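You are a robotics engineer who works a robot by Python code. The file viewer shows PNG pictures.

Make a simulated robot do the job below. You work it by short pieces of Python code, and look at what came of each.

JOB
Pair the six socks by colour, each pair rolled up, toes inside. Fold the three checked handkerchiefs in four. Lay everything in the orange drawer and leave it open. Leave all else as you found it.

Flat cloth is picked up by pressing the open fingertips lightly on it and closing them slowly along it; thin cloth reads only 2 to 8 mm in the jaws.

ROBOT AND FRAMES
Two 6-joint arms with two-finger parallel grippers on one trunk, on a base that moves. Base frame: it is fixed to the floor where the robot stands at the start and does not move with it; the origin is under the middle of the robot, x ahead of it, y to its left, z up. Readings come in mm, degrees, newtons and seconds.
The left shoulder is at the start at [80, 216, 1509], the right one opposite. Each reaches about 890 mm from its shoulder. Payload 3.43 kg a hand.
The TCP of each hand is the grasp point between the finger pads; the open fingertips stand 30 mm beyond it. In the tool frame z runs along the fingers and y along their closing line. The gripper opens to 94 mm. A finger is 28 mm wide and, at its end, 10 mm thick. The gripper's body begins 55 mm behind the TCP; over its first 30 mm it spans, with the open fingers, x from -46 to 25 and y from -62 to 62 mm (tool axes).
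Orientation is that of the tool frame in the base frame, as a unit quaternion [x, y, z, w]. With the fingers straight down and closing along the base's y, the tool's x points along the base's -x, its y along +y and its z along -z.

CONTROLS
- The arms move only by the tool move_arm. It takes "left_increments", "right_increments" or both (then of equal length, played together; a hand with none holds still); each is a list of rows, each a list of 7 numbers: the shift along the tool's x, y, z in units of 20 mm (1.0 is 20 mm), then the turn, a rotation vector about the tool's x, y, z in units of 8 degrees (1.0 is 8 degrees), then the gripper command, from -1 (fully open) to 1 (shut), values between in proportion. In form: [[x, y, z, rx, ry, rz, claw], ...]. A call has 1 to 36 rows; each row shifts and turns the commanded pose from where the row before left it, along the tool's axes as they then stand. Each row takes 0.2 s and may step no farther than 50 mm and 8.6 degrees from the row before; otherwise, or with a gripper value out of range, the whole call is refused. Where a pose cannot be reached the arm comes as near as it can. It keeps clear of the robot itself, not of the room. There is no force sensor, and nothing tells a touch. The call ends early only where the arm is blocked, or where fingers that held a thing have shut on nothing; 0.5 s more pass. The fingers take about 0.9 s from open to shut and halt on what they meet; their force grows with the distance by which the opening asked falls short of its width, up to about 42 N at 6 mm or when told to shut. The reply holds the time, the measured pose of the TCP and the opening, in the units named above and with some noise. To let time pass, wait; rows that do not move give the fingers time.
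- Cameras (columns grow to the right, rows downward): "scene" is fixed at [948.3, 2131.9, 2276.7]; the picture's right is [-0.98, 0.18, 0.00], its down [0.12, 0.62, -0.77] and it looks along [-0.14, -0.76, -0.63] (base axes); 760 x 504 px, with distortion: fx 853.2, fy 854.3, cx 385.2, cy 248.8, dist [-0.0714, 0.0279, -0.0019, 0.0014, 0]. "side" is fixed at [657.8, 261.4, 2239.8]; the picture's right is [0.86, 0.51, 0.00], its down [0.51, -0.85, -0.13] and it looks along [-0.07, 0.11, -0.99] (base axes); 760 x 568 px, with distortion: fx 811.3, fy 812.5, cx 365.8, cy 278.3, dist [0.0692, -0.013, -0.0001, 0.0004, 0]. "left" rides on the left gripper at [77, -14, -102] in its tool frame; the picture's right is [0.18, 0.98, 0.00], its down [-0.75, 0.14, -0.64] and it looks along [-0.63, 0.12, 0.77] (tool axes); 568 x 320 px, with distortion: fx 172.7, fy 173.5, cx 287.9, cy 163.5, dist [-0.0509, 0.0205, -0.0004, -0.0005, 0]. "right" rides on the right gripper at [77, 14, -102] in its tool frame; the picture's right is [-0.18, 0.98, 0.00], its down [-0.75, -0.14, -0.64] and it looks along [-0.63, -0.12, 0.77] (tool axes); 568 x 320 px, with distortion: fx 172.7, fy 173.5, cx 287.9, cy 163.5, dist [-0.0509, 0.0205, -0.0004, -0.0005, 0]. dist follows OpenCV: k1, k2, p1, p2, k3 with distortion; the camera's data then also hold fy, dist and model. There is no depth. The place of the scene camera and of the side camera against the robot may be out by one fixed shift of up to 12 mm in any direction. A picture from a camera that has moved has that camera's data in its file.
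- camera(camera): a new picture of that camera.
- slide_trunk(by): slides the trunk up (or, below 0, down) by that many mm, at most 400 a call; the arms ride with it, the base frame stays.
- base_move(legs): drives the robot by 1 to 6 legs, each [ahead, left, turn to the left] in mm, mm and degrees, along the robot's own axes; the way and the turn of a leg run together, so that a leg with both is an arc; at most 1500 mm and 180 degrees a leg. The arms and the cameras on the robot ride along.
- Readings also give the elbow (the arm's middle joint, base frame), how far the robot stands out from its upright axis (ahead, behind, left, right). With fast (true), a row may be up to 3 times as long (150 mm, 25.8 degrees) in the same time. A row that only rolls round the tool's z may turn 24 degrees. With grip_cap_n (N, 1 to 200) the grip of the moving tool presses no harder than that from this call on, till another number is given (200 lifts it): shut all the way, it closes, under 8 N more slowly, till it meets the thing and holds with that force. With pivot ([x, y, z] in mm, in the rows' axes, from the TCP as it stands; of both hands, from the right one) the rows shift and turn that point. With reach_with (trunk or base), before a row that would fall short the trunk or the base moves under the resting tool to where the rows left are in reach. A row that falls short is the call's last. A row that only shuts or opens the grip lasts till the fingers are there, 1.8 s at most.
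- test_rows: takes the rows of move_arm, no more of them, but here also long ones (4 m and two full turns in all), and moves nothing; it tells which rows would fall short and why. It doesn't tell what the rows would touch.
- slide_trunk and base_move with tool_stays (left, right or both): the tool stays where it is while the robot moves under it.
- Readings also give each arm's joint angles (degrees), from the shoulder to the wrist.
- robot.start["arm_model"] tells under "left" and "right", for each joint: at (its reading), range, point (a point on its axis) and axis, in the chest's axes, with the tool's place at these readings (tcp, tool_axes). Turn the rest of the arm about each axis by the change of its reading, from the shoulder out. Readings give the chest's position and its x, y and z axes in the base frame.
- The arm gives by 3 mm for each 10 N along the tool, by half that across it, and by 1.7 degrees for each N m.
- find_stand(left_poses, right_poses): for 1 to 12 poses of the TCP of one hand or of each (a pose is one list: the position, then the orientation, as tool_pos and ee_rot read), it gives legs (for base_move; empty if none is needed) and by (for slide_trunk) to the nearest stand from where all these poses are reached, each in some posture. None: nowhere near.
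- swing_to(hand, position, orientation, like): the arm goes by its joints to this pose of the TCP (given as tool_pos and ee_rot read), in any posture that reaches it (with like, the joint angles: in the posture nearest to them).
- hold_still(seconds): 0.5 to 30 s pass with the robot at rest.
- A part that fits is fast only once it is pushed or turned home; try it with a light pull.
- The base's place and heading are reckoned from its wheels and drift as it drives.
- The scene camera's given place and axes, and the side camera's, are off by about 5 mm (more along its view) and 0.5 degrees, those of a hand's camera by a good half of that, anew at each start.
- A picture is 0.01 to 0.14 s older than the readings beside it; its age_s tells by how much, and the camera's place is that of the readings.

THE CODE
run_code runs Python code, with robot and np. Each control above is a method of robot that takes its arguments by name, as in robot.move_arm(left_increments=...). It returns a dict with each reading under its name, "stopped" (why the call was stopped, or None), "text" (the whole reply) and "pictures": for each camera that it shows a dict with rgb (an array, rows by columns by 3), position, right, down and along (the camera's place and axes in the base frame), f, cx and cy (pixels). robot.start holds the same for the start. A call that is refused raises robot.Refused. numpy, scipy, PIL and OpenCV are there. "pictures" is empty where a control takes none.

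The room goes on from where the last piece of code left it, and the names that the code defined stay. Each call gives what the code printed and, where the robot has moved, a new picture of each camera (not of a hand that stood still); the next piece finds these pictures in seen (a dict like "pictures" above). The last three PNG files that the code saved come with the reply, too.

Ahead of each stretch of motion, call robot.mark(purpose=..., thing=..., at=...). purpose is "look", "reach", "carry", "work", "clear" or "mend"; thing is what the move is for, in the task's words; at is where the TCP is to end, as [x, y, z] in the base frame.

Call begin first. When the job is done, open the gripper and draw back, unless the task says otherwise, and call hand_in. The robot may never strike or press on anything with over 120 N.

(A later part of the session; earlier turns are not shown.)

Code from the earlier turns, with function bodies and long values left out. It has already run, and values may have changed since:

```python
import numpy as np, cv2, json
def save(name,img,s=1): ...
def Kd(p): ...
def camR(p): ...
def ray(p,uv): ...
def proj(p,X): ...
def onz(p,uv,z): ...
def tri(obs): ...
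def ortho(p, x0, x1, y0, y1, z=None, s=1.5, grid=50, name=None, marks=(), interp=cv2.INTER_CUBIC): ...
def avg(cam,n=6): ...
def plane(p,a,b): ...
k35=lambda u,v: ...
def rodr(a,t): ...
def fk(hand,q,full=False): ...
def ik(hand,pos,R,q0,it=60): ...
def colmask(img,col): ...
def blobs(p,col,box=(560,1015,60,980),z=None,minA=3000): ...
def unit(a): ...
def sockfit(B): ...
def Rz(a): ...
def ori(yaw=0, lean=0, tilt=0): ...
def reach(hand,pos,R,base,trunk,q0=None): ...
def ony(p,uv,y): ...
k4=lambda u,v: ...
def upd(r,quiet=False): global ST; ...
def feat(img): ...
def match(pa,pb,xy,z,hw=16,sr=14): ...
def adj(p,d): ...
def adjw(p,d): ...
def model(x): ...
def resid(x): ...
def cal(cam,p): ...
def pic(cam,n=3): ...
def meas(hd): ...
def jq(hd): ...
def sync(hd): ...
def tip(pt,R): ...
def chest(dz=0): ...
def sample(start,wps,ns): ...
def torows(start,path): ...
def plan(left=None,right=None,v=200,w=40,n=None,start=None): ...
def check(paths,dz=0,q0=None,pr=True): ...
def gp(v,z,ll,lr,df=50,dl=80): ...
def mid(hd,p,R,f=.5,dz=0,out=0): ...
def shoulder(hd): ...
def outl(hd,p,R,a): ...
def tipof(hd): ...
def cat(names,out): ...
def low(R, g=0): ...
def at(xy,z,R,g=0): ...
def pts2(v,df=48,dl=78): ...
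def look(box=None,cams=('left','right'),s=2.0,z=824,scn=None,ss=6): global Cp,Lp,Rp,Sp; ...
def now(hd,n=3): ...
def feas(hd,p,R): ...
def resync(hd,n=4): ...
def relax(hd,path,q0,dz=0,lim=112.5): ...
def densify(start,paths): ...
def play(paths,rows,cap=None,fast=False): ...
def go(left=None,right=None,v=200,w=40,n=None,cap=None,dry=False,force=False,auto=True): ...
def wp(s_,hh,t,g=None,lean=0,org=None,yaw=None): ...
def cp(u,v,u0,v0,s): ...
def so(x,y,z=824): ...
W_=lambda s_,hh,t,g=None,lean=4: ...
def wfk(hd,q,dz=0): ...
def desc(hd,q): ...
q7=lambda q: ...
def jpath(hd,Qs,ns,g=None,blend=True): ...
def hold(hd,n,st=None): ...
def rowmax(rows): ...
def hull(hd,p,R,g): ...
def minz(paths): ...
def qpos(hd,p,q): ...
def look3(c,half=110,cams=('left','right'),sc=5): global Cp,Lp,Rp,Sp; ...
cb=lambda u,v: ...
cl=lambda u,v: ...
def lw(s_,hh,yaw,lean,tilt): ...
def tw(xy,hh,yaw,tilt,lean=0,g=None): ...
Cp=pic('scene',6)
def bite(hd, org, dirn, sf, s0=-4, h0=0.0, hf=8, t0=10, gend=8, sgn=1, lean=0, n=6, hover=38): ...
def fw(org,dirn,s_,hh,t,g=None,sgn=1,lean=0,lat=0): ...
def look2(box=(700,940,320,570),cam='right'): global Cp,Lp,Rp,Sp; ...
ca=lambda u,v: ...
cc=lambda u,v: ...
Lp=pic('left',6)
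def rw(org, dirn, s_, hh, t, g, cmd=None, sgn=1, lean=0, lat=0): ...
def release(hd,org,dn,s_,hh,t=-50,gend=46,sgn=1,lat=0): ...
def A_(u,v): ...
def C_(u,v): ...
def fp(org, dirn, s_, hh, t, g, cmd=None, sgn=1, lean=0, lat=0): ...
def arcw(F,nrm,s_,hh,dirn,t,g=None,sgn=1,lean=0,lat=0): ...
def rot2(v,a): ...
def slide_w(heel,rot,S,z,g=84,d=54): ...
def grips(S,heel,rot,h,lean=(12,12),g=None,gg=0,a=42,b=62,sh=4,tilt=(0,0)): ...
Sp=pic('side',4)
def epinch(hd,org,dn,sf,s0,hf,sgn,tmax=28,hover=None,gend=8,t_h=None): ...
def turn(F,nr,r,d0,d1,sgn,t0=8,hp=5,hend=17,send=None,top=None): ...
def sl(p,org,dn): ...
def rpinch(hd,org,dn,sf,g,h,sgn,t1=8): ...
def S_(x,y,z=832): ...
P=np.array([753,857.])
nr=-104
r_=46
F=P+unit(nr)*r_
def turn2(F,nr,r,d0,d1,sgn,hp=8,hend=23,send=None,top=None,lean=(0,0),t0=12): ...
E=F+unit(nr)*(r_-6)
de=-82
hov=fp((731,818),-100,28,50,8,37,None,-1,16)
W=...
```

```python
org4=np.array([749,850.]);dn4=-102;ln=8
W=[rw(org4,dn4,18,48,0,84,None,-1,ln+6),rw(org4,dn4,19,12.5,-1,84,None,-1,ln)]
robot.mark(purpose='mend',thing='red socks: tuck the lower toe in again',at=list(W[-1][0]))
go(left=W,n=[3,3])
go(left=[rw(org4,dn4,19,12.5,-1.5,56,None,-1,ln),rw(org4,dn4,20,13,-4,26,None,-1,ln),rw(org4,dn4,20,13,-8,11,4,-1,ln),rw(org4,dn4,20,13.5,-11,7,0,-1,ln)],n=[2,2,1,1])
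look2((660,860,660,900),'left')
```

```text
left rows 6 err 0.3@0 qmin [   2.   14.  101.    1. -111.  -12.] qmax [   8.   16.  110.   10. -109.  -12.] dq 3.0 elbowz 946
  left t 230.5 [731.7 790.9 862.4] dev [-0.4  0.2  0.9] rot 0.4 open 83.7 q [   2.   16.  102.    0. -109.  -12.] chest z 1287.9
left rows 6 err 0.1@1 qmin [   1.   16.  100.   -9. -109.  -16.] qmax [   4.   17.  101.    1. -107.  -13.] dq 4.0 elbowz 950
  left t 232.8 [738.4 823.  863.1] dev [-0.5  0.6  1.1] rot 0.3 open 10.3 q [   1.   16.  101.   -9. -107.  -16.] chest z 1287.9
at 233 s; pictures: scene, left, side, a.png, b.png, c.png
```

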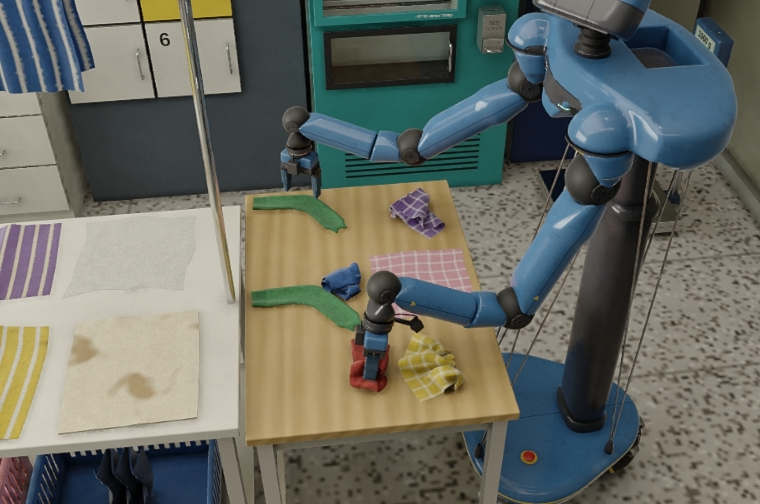

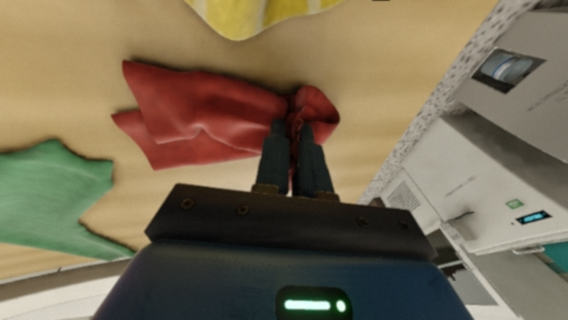

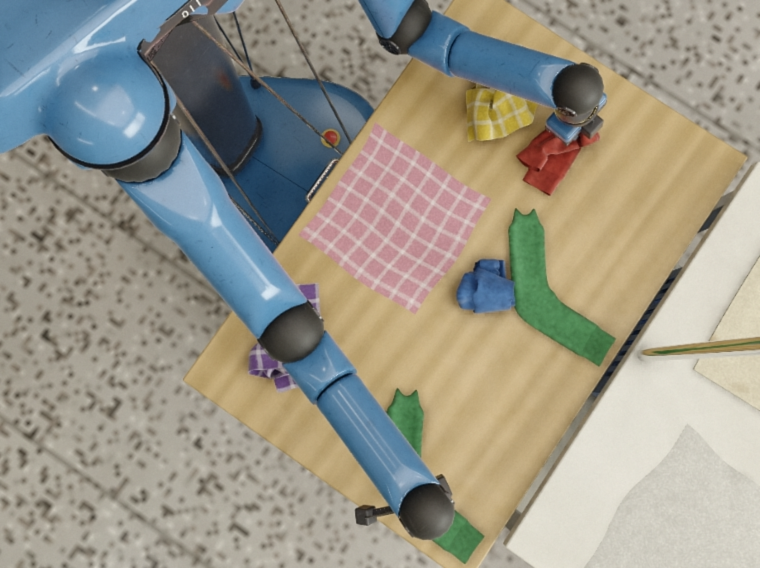

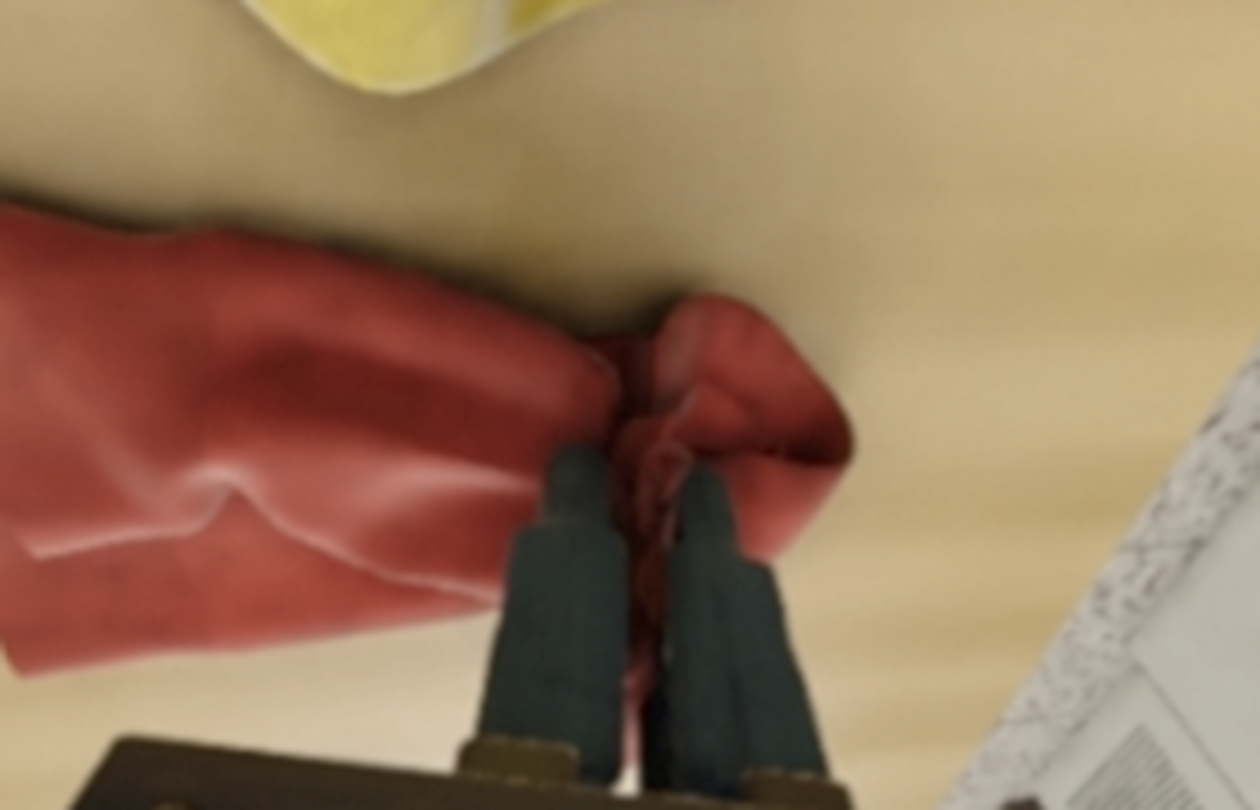

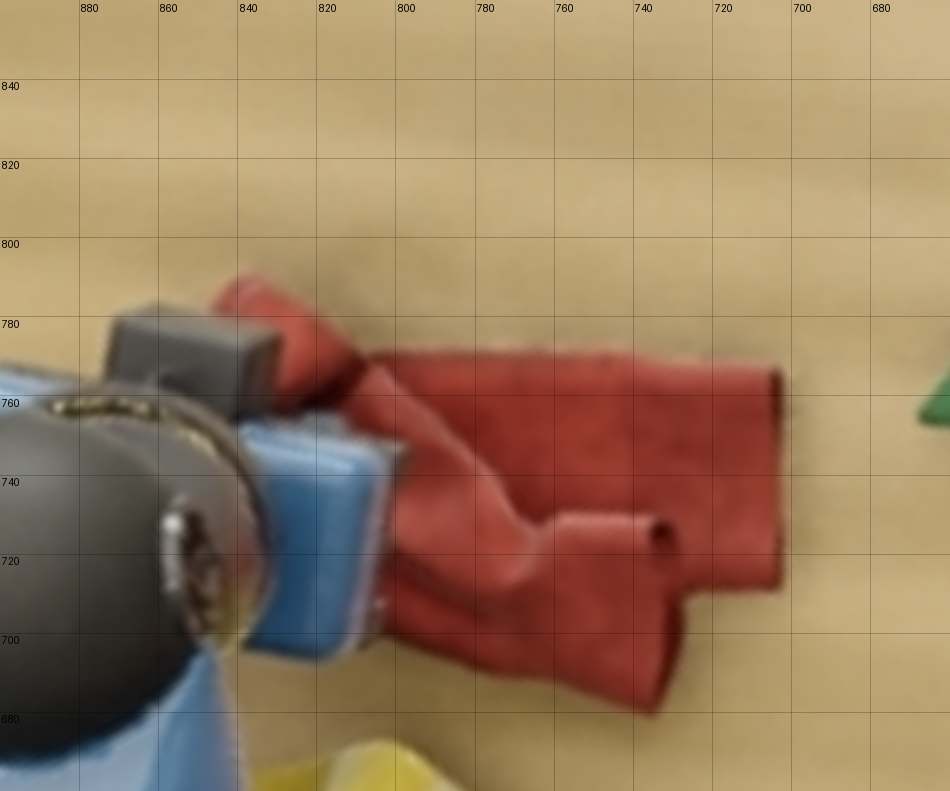

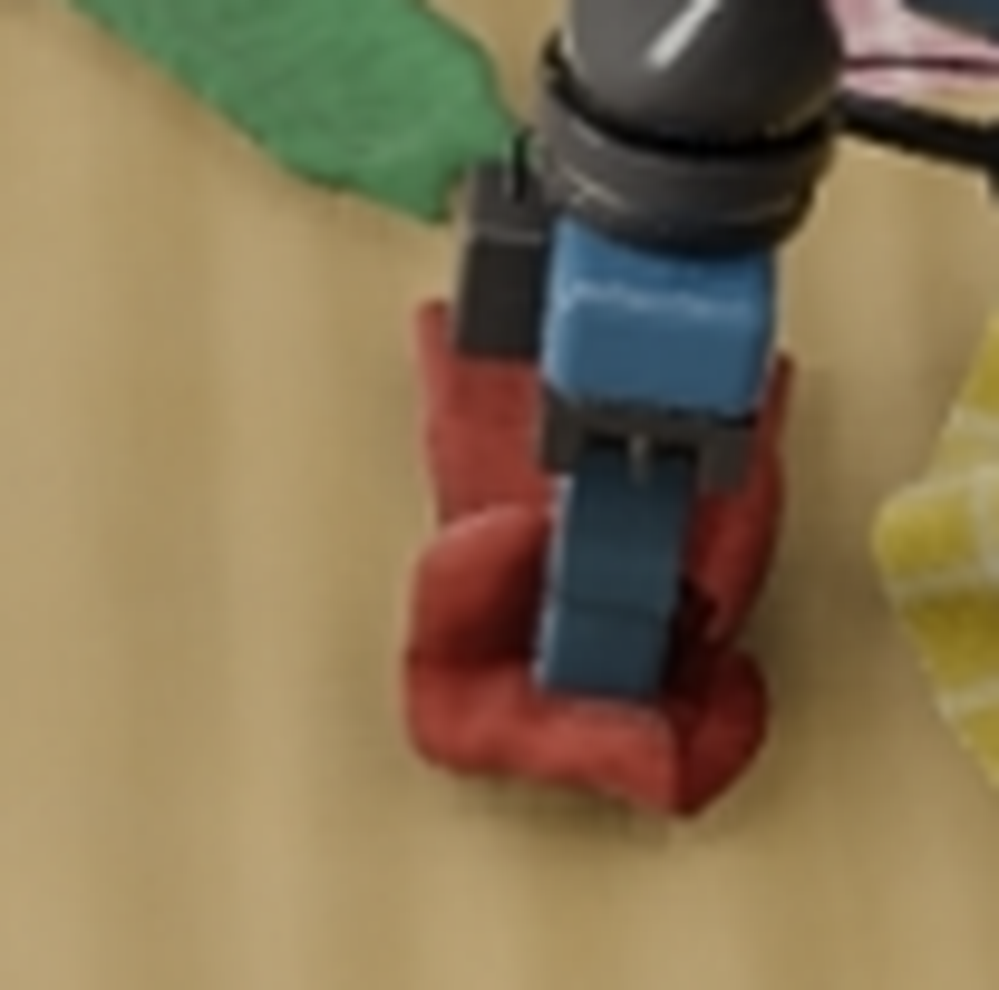

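```python
d5=-100;o5=org4+unit(dn4)*24
W=[fw(o5,-102,2,20,-25,None,-1,8),fw(o5,-101,5,24,-41,None,-1,6),fw(o5,d5,6,22,-54,None,-1,4)]
robot.mark(purpose='work',thing='red socks: lay the hem forwards',at=list(W[-1][0]))
go(left=W,n=[2,2,2])
W=[rw(o5,d5,4,25,-46,15,18,-1,4),rw(o5,d5,6,23,-30,26,29,-1,4),rw(o5,d5,7,19,-13,40,43,-1,5),rw(o5,d5,7,18,-3,52,52,-1,8)]
go(left=W,n=[2,2,2,2])
look2((660,860,660,900),'left')
```

```text
left rows 7 err 0.0@5 qmin [ -19.   14.   86.  -55. -105.  -16.] qmax [  -2.   16.  101.  -17. -101.   -4.] dq 8.0 elbowz 946
  left t 234.6 [736.8 797.  859.8] dev [ 0.1 -0.1  0.2] rot 0.5 open 9.6 q [ -19.   16.   86.  -56. -101.   -4.] chest z 1287.9
left rows 9 err 0.0@2 qmin [ -17.   16.   88.  -51. -110.  -11.] qmax [   1.   17.  102.   -2. -102.   -5.] dq 8.0 elbowz 950
  left t 236.9 [733.3 794.3 867. ] dev [-0.6  1.   0.7] rot 0.5 open 52.0 q [   1.   17.  102.   -2. -110.  -10.] chest z 1287.9
at 237 s; pictures: scene, left, side, a.png, b.png, c.png
```

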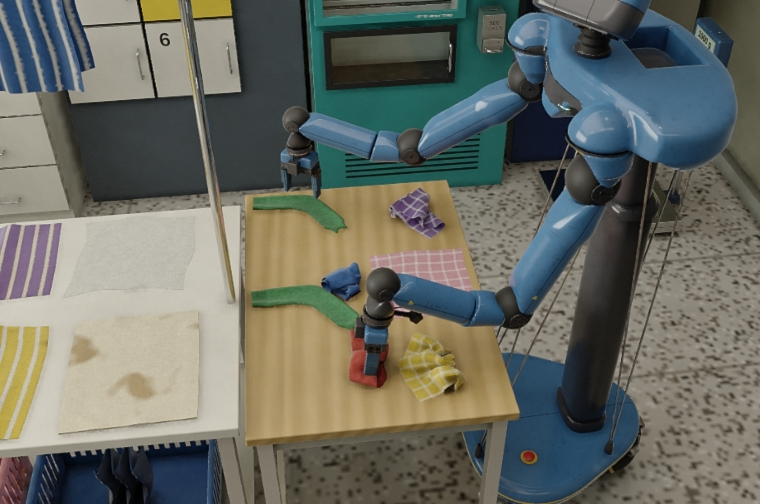

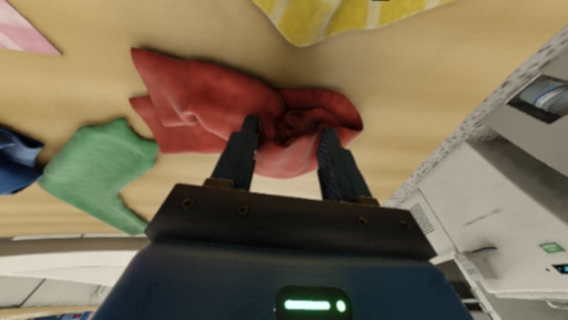

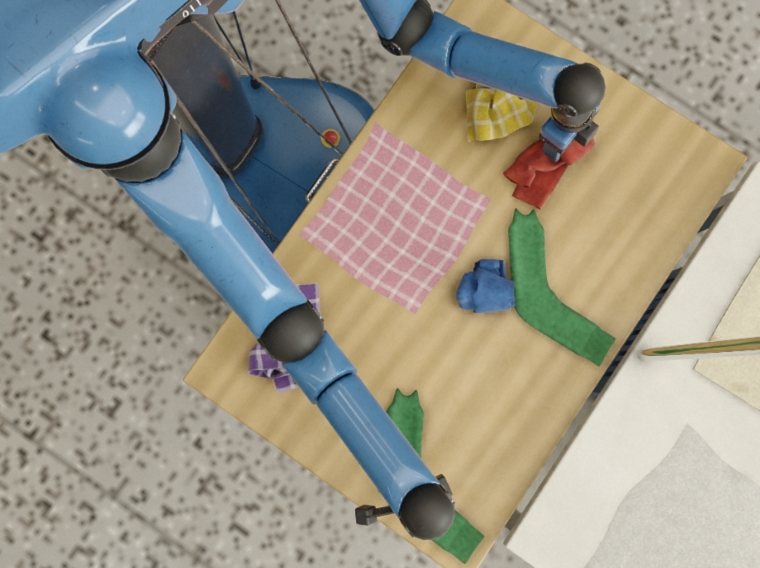

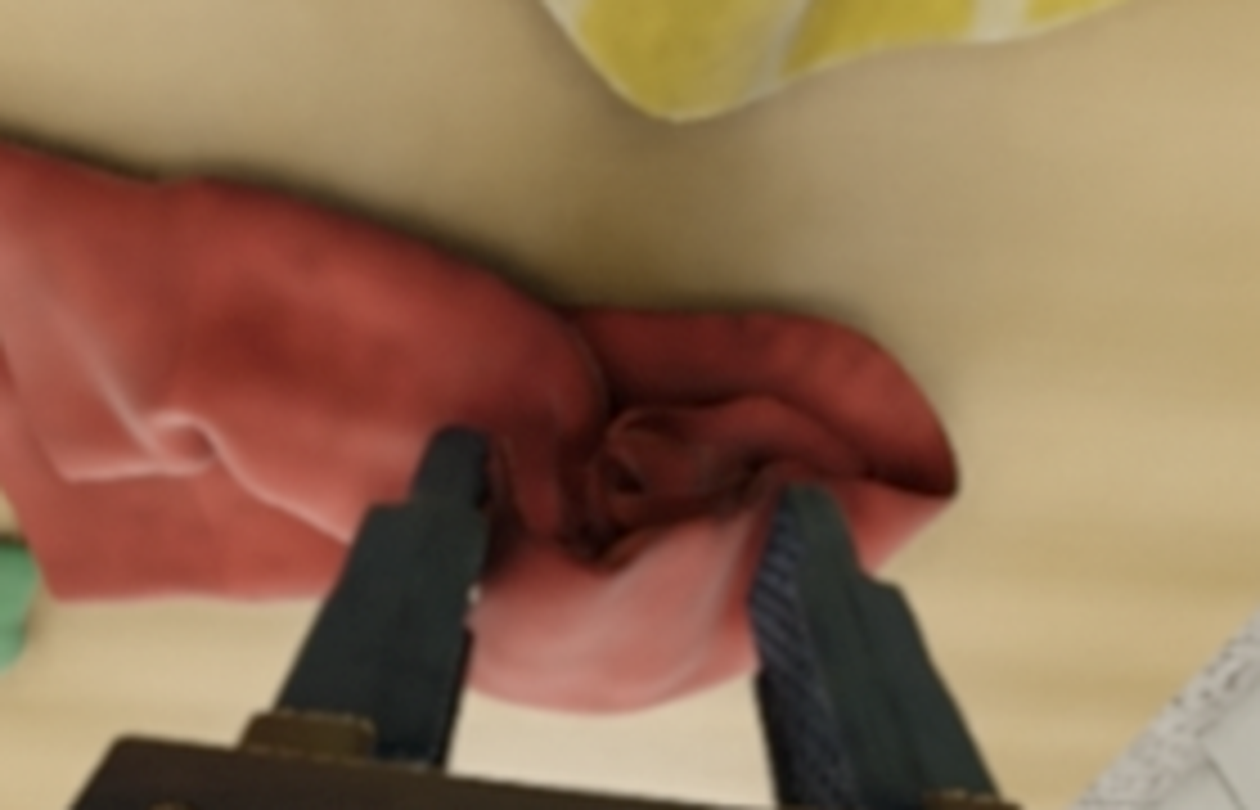

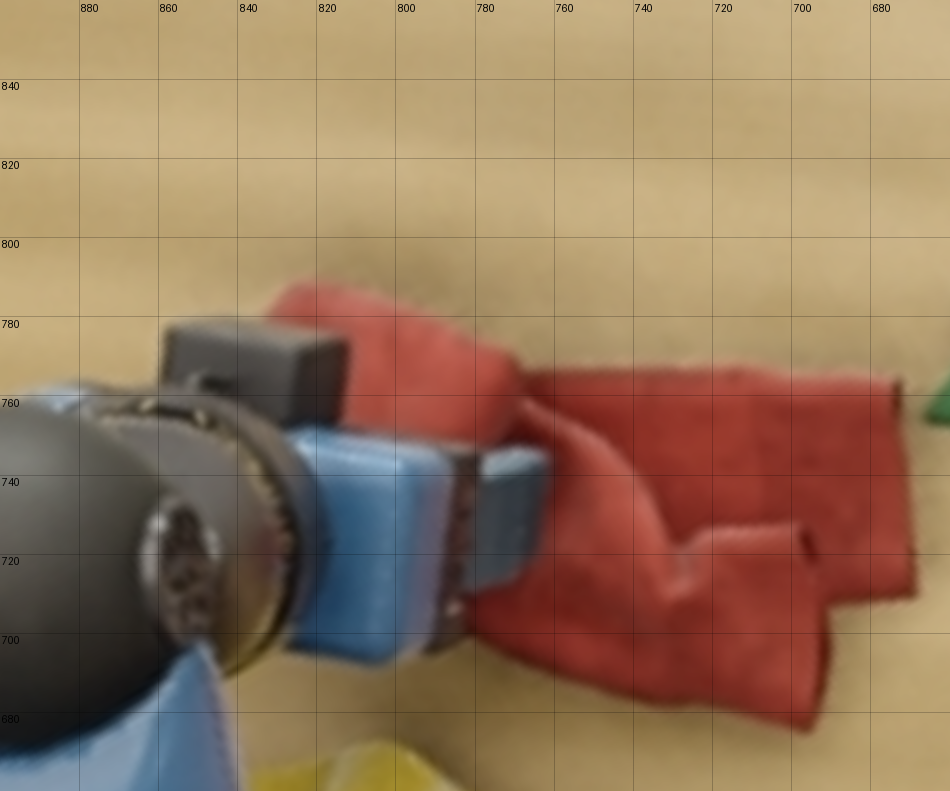

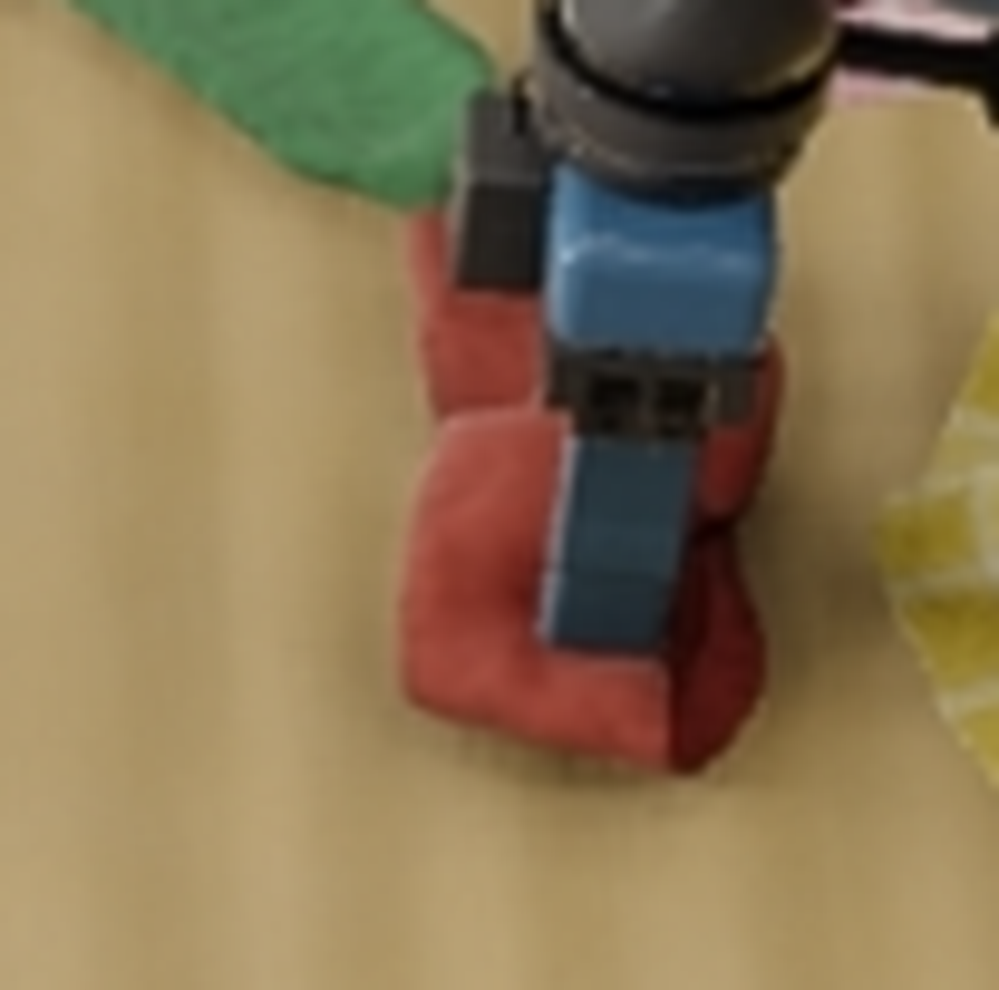

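```python
hov=fp((757,840),-112,28,52,6,37,None,-1,16)
W=[rw(o5,d5,9,34,0,56,56,-1,12),rw(o5,-105,0,50,3,48,None,-1,15),hov]
robot.mark(purpose='reach',thing='red socks: rear edge of the roll',at=list(hov[0]))
go(left=W,n=[2,2,2])
look2((660,860,660,900),'left')
```

```text
left rows 6 err 0.2@0 qmin [   2.   16.  103.    0. -111.  -26.] qmax [  12.   19.  109.   15. -110.  -10.] dq 5.0 elbowz 949
  left t 238.7 [746.3 837.5 898.9] dev [-0.6  0.5  0.2] rot 0.3 open 37.0 q [  13.   19.  103.   15. -111.  -26.] chest z 1287.9
at 239 s; pictures: scene, left, side, a.png, b.png, c.png
```

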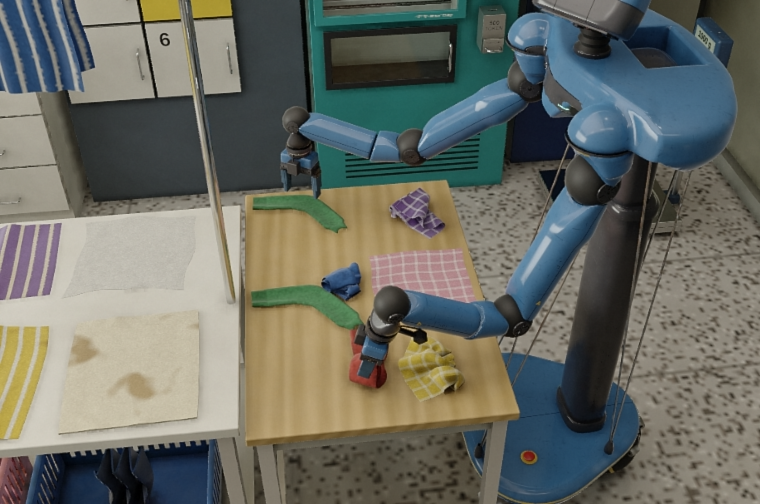

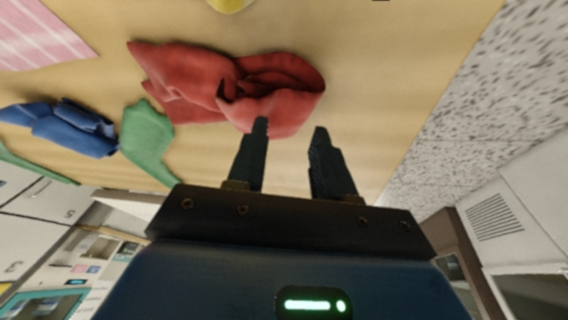

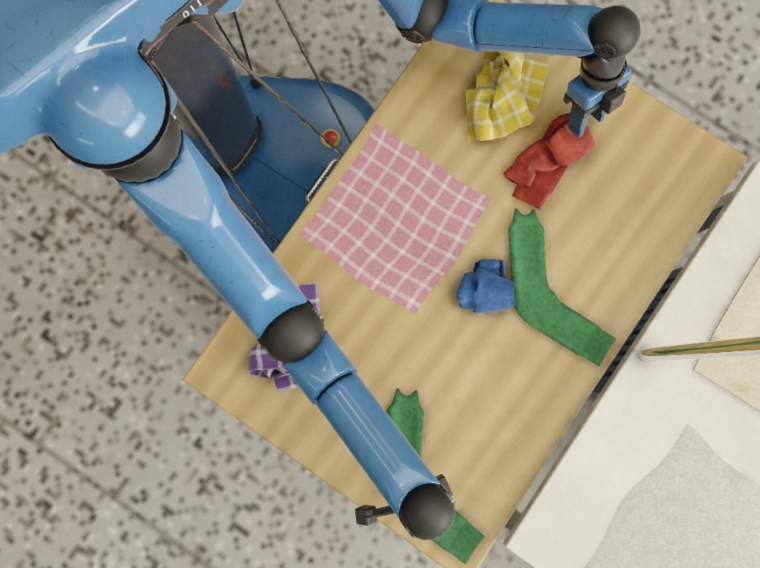

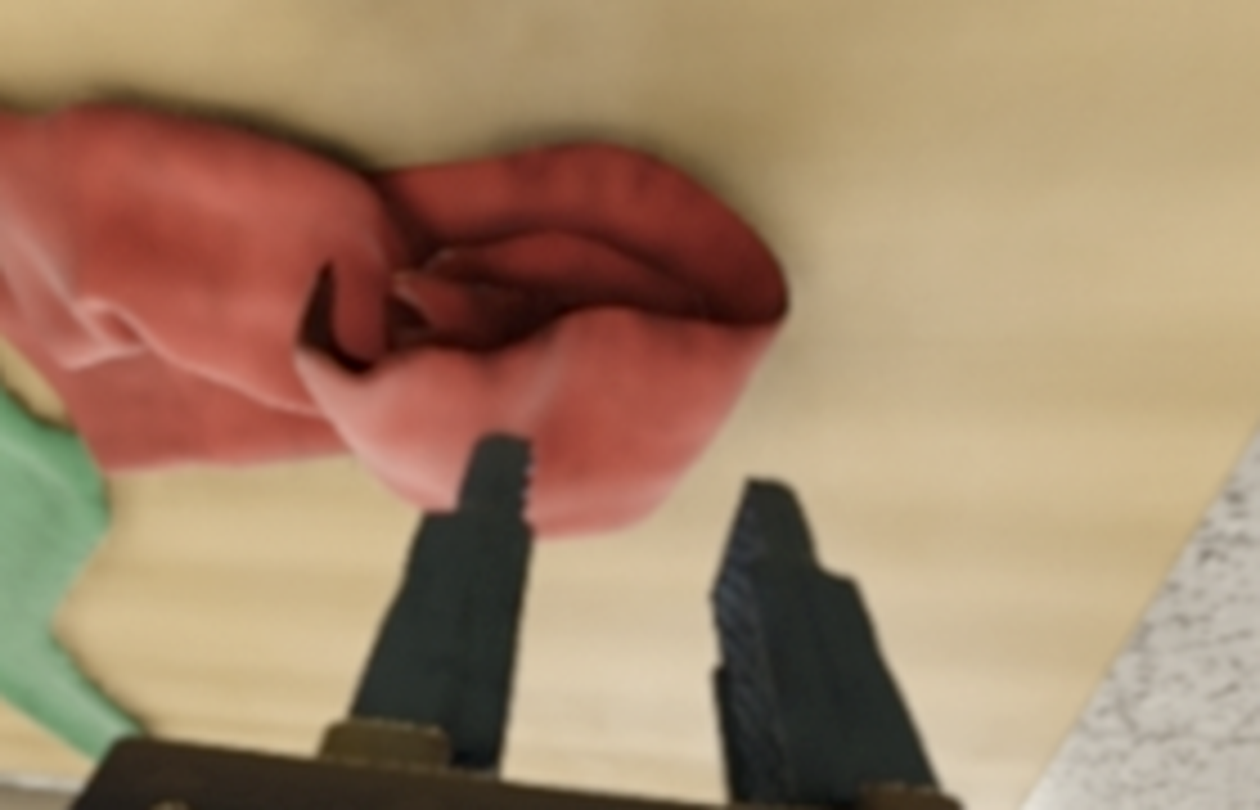

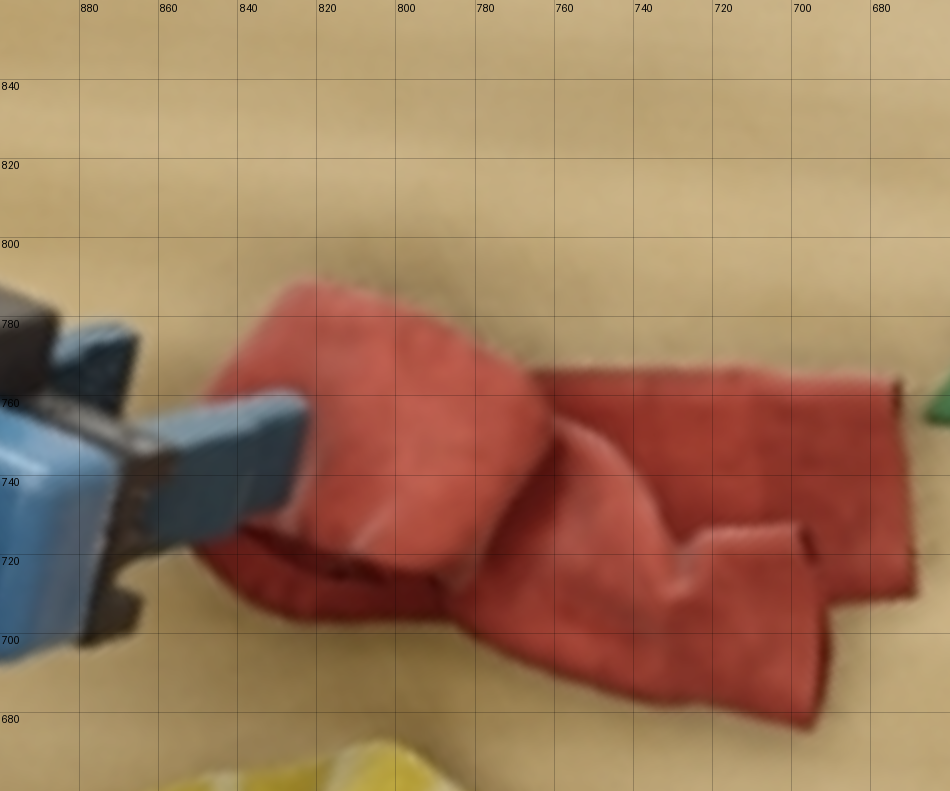

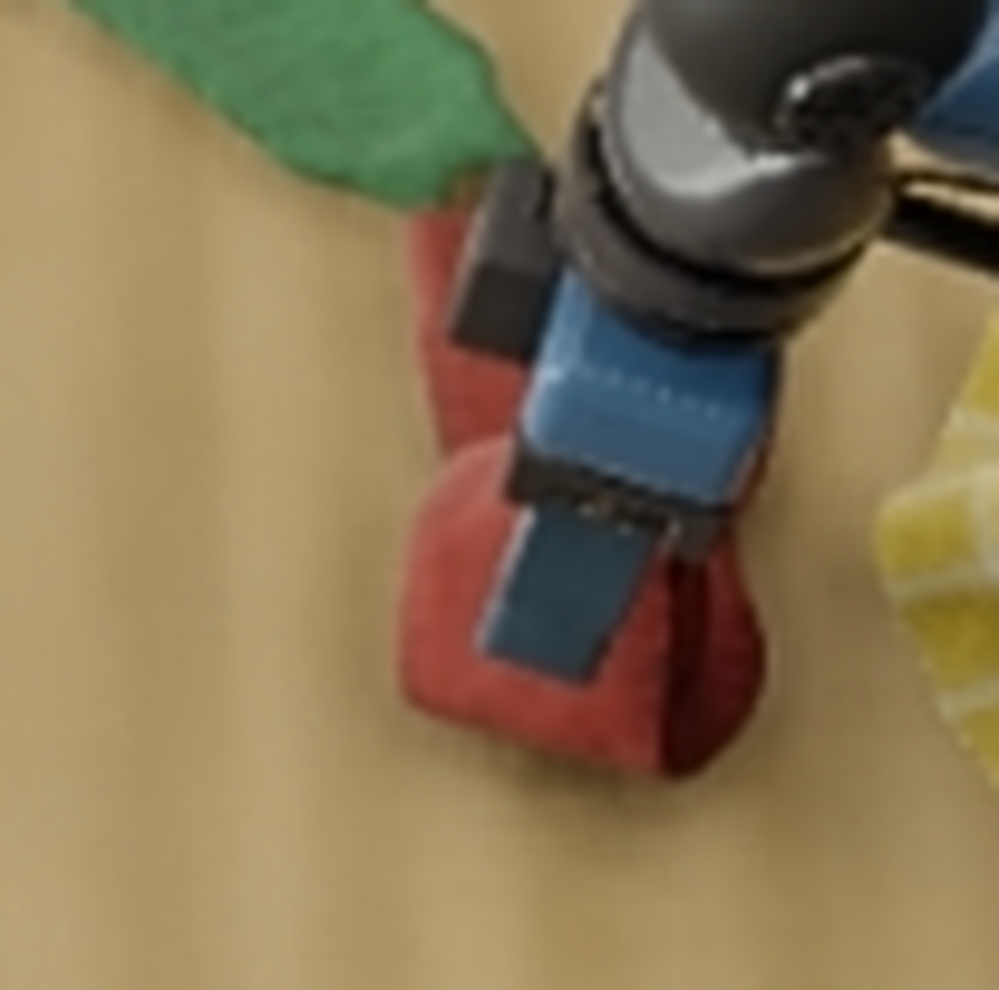

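```python
org4=np.array([758,843.]);dn4=-106
for nm,uv,z in[('rear L',(790,300),833),('rear M',(705,450),834),('rear R',(640,520),836),('ear L',(330,262),830),('apex L',(297,345),845),('pleat foot',(385,255),826),('pleat top',(385,345),843),('core front',(395,280),832),('flap edge',(620,308),848)]:
    p=onz(Lp,A_(*uv),z);print(nm,p,sl(p,org4,dn4))
print(tri([(Lp,A_(790,300)),(Cp,C_(680,775))]),tri([(Sp,S_(788,824)),(Cp,C_(405,690))]))
print('apex L',tri([(Lp,A_(297,348)),(Sp,S_(718,778))]),'edge',tri([(Lp,A_(365,372)),(Sp,S_(717,790))]))
save('a.png',np.clip((Lp['rgb'][35:150,170:340].astype(float)-10)*1.6,0,255),7.5)
u0,v0=[int(a) for a in S_(735,770)];save('b.png',np.clip((Sp['rgb'][v0-60:v0+60,u0-60:u0+60].astype(float)-20)*1.5,0,255),8)
```

```text
rear L [733.4 862.2 833. ] (-11.7, -29.0)
rear M [767.1 842.1 834. ] (-1.7, 9.0)
rear R [786.3 823.6 836. ] (10.8, 32.5)
ear L [716.1 770.6 830. ] (81.1, -20.3)
apex L [724.8 764.5 845. ] (84.6, -10.3)
pleat foot [718.1 780.9 826. ] (70.7, -21.2)
pleat top [728.1 782.4 843. ] (66.5, -12.0)
core front [720.6 784.2 832. ] (66.8, -19.7)
flap edge [723.1 833.4 848. ] (18.9, -30.9)
(array([732. , 863.7, 831.5]), [np.float64(2.4), np.float64(2.4)]) (array([788.4, 825.5, 828.2]), [np.float64(0.0), np.float64(0.0)])
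apex L (array([718.7, 770.7, 853.8]), [np.float64(1.8), np.float64(1.8)]) edge (array([720.2, 783.2, 856.8]), [np.float64(4.9), np.float64(4.9)])
at 239 s; pictures: a.png, b.png
```

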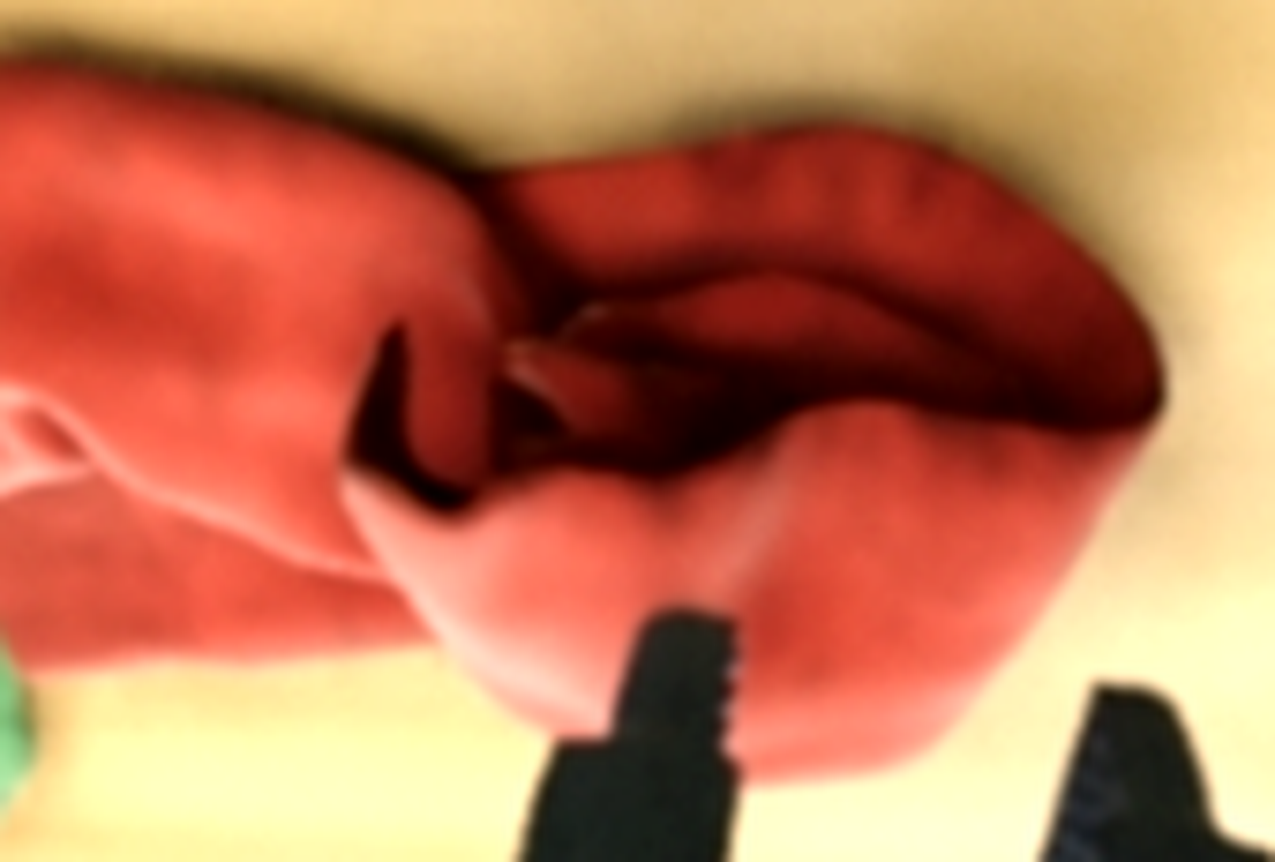

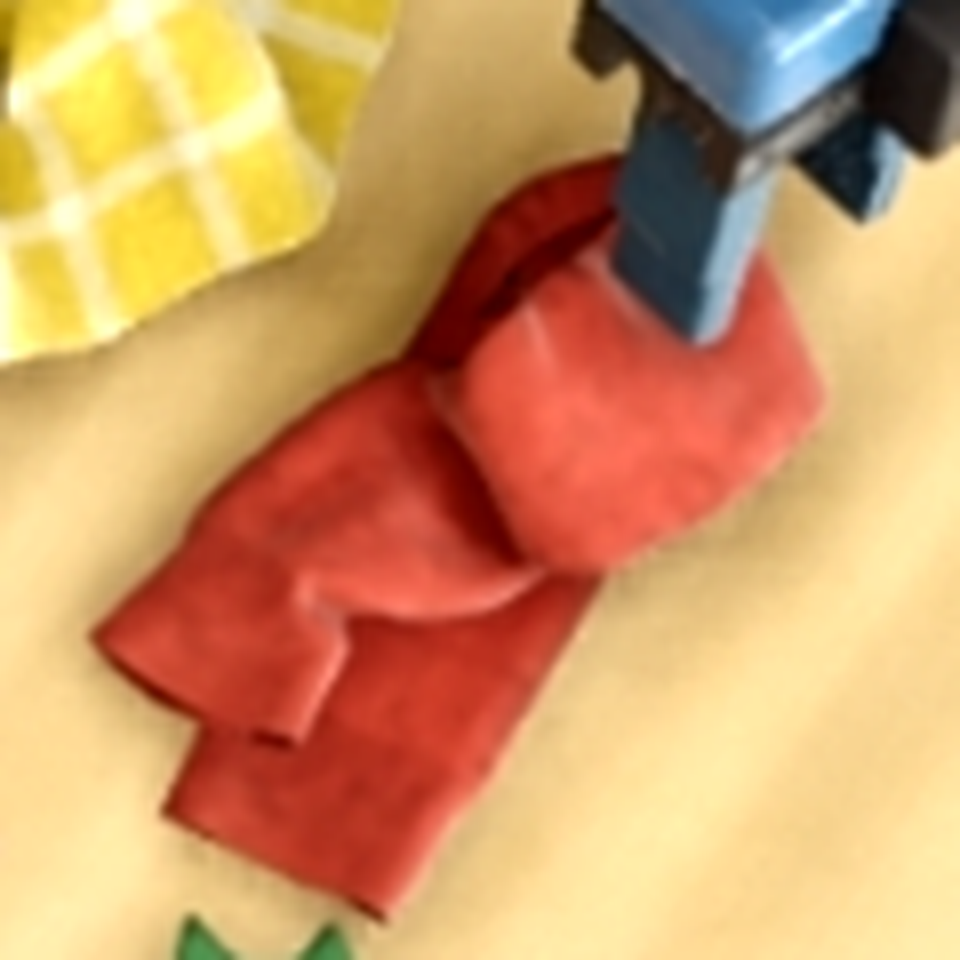

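```python
org4=np.array([756,844.]);dn4=-106;ln=8
W=[rw(org4,dn4,32,50,-2,66,None,-1,ln+6),rw(org4,dn4,35,11,-4.6,65,None,-1,ln)]
robot.mark(purpose='mend',thing='red socks: stroke the pleat out of the upper leg',at=list(W[-1][0]))
go(left=W,n=[2,3])
go(left=[rw(org4,dn4,35,11,-3.4,92,None,-1,ln),rw(org4,dn4,35,13,2,92,None,-1,ln)],n=[3,1])
look2((660,860,640,900),'left')
```

```text
left rows 5 err 0.3@2 qmin [  -1.   15.  101.   -3. -110.  -21.] qmax [   7.   17.  109.    9. -108.  -15.] dq 6.0 elbowz 948
  left t 240.1 [732.  778.7 859.3] dev [-0.8  0.6  1.3] rot 0.4 open 65.1 q [  -1.   16.  102.   -3. -108.  -15.] chest z 1288.0
left rows 4 err 0.0@1 qmin [  -2.   16.  101.   -2. -111.  -14.] qmax [   0.   17.  101.    4. -108.  -13.] dq 6.0 elbowz 949
  left t 241.5 [729.5 769.2 864.8] dev [-0.5  0.9  0.5] rot 0.4 open 92.2 q [   0.   16.  102.    4. -110.  -13.] chest z 1287.9
at 242 s; pictures: scene, left, side, a.png, b.png, c.png
```

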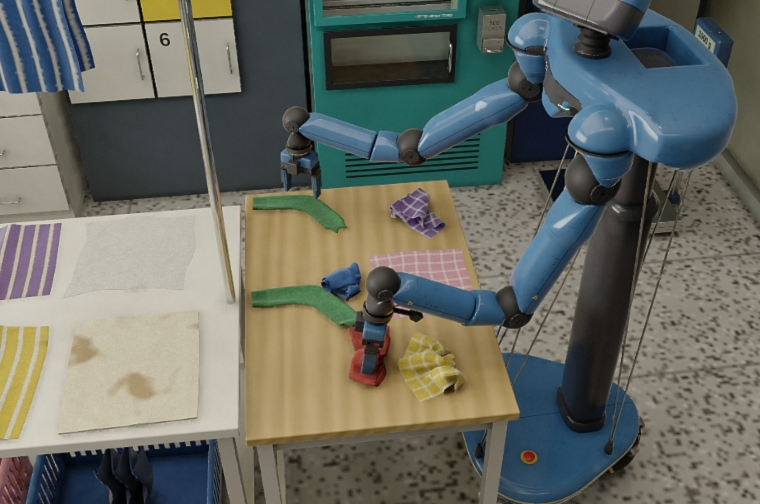

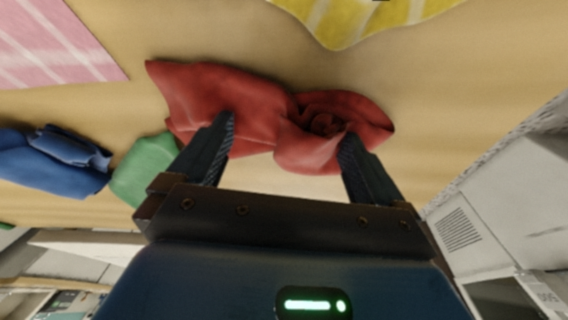

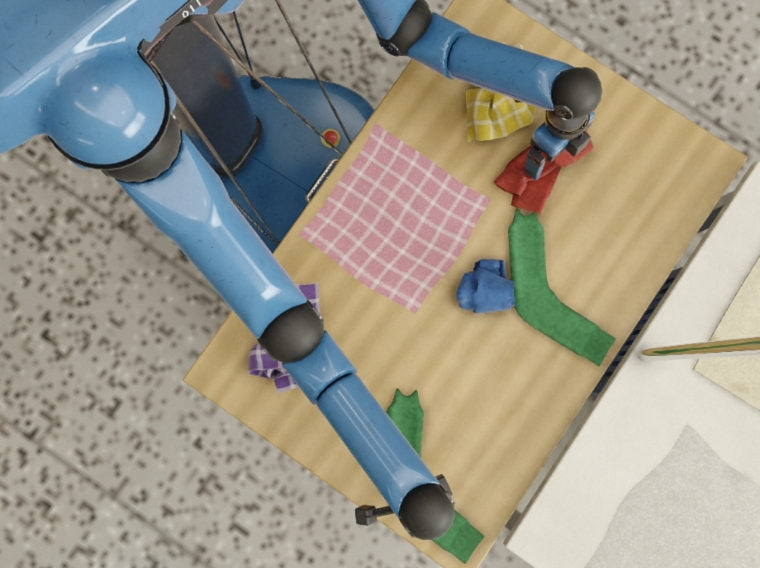

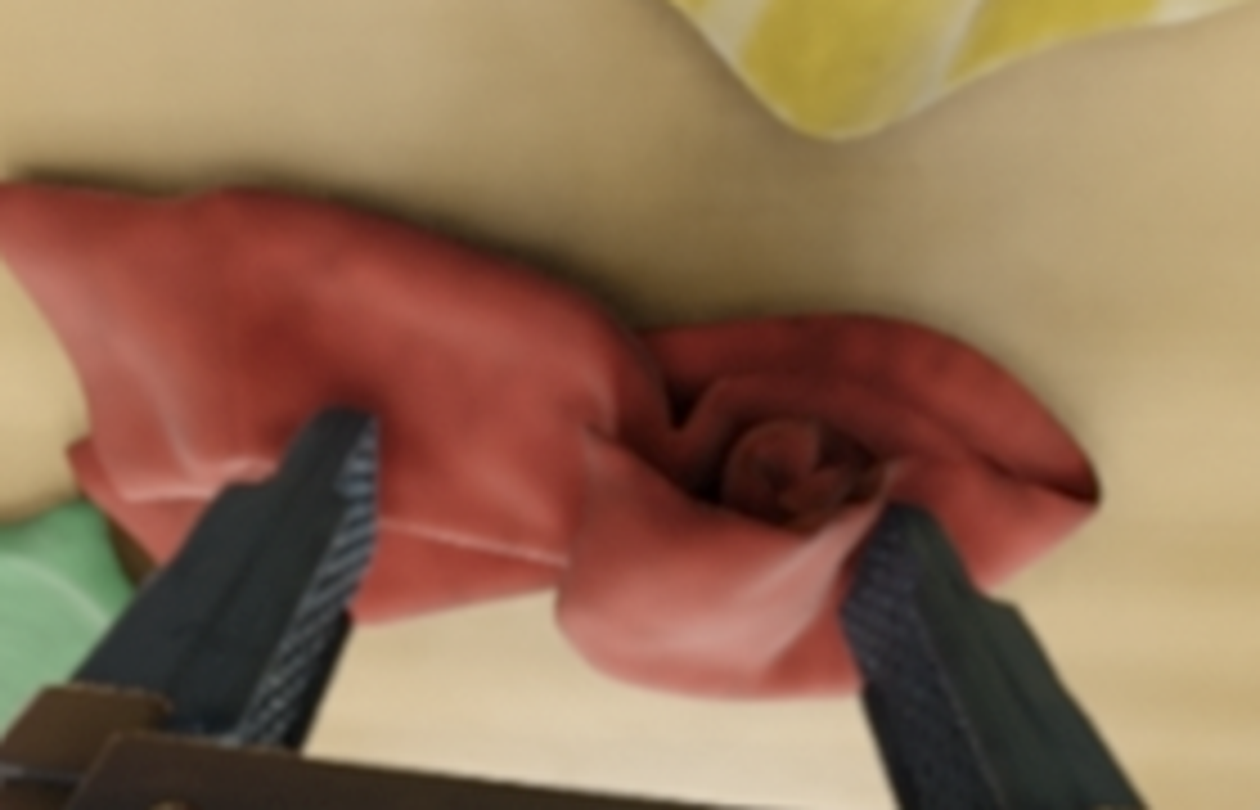

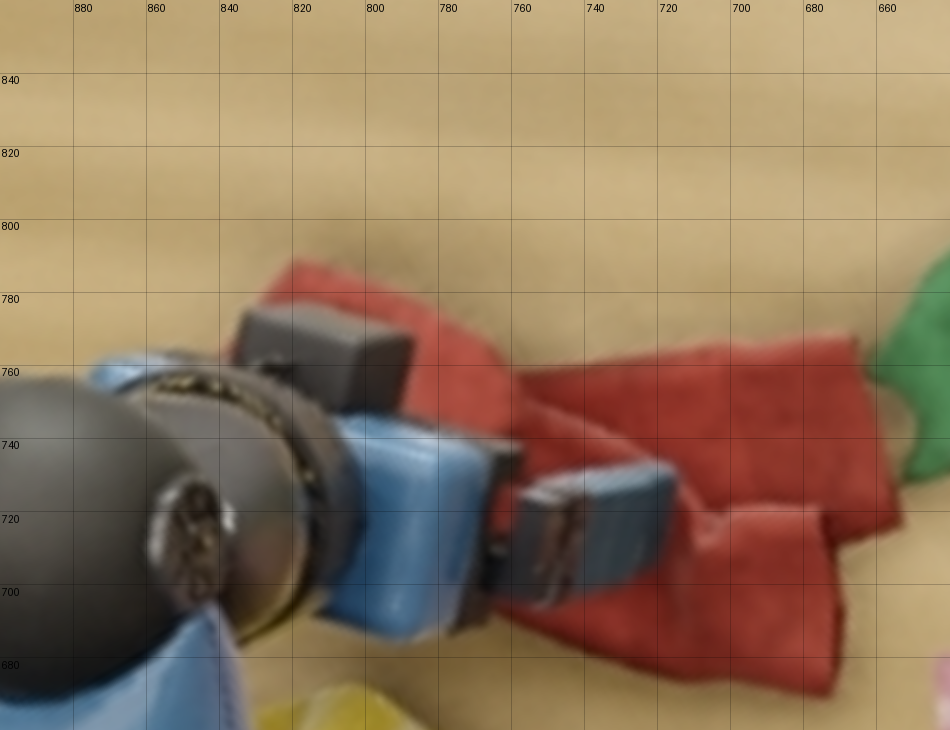

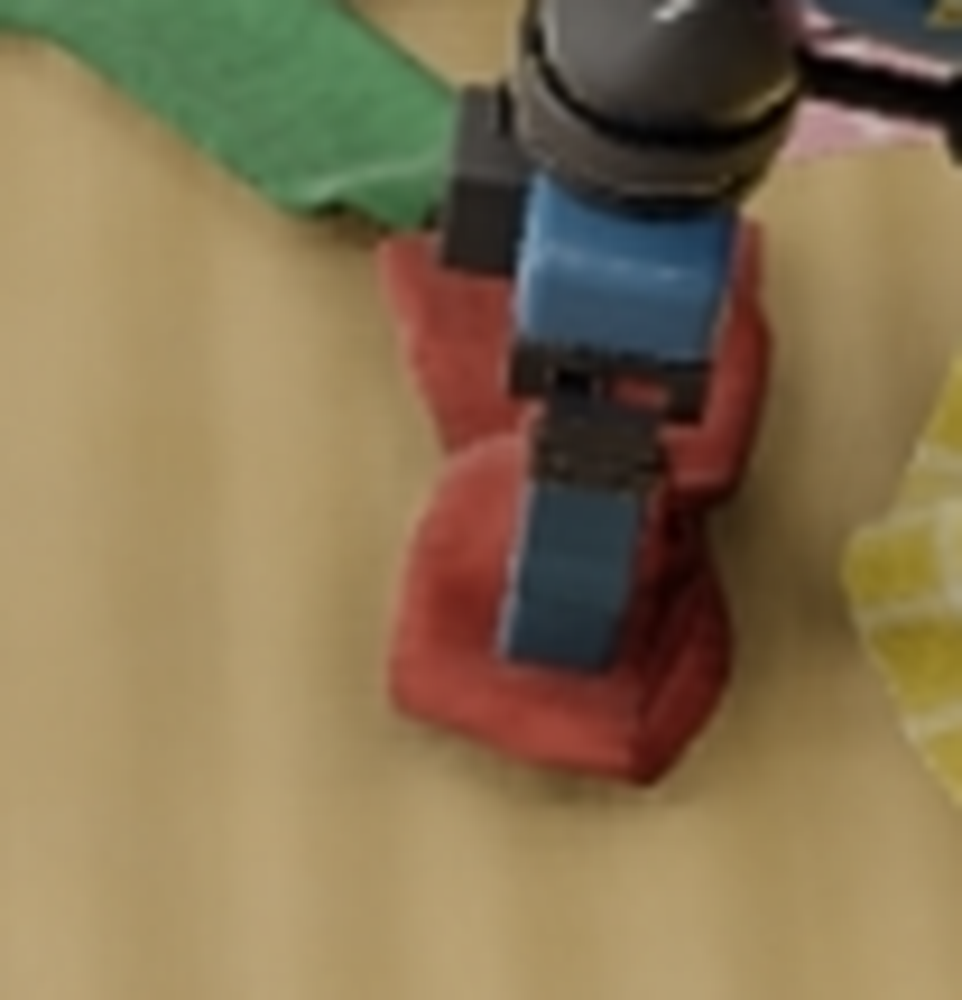

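```python
robot.mark(purpose='work',thing='red socks: tuck the lower toe in',at=list(rw(org4,dn4,37,15,-6,7,0,-1,ln)[0]))
go(left=[rw(org4,dn4,35,13.5,1.5,60,None,-1,ln),rw(org4,dn4,36,14,0,28,None,-1,ln),rw(org4,dn4,37,15,-4,11,4,-1,ln),rw(org4,dn4,37,16,-8,7,0,-1,ln)],n=[2,2,1,1])
look2((660,860,640,900),'left')
```

```text
left rows 6 err 0.1@1 qmin [   0.   17.  100.   -6. -110.  -18.] qmax [   3.   18.  101.    4. -108.  -14.] dq 4.0 elbowz 952
  left t 244.4 [739.1 802.7 865.3] dev [-0.6  0.4  0.4] rot 0.2 open 9.8 q [   0.   16.  101.   -6. -108.  -18.] chest z 1287.9
at 245 s; pictures: scene, left, side, a.png, b.png, c.png
```

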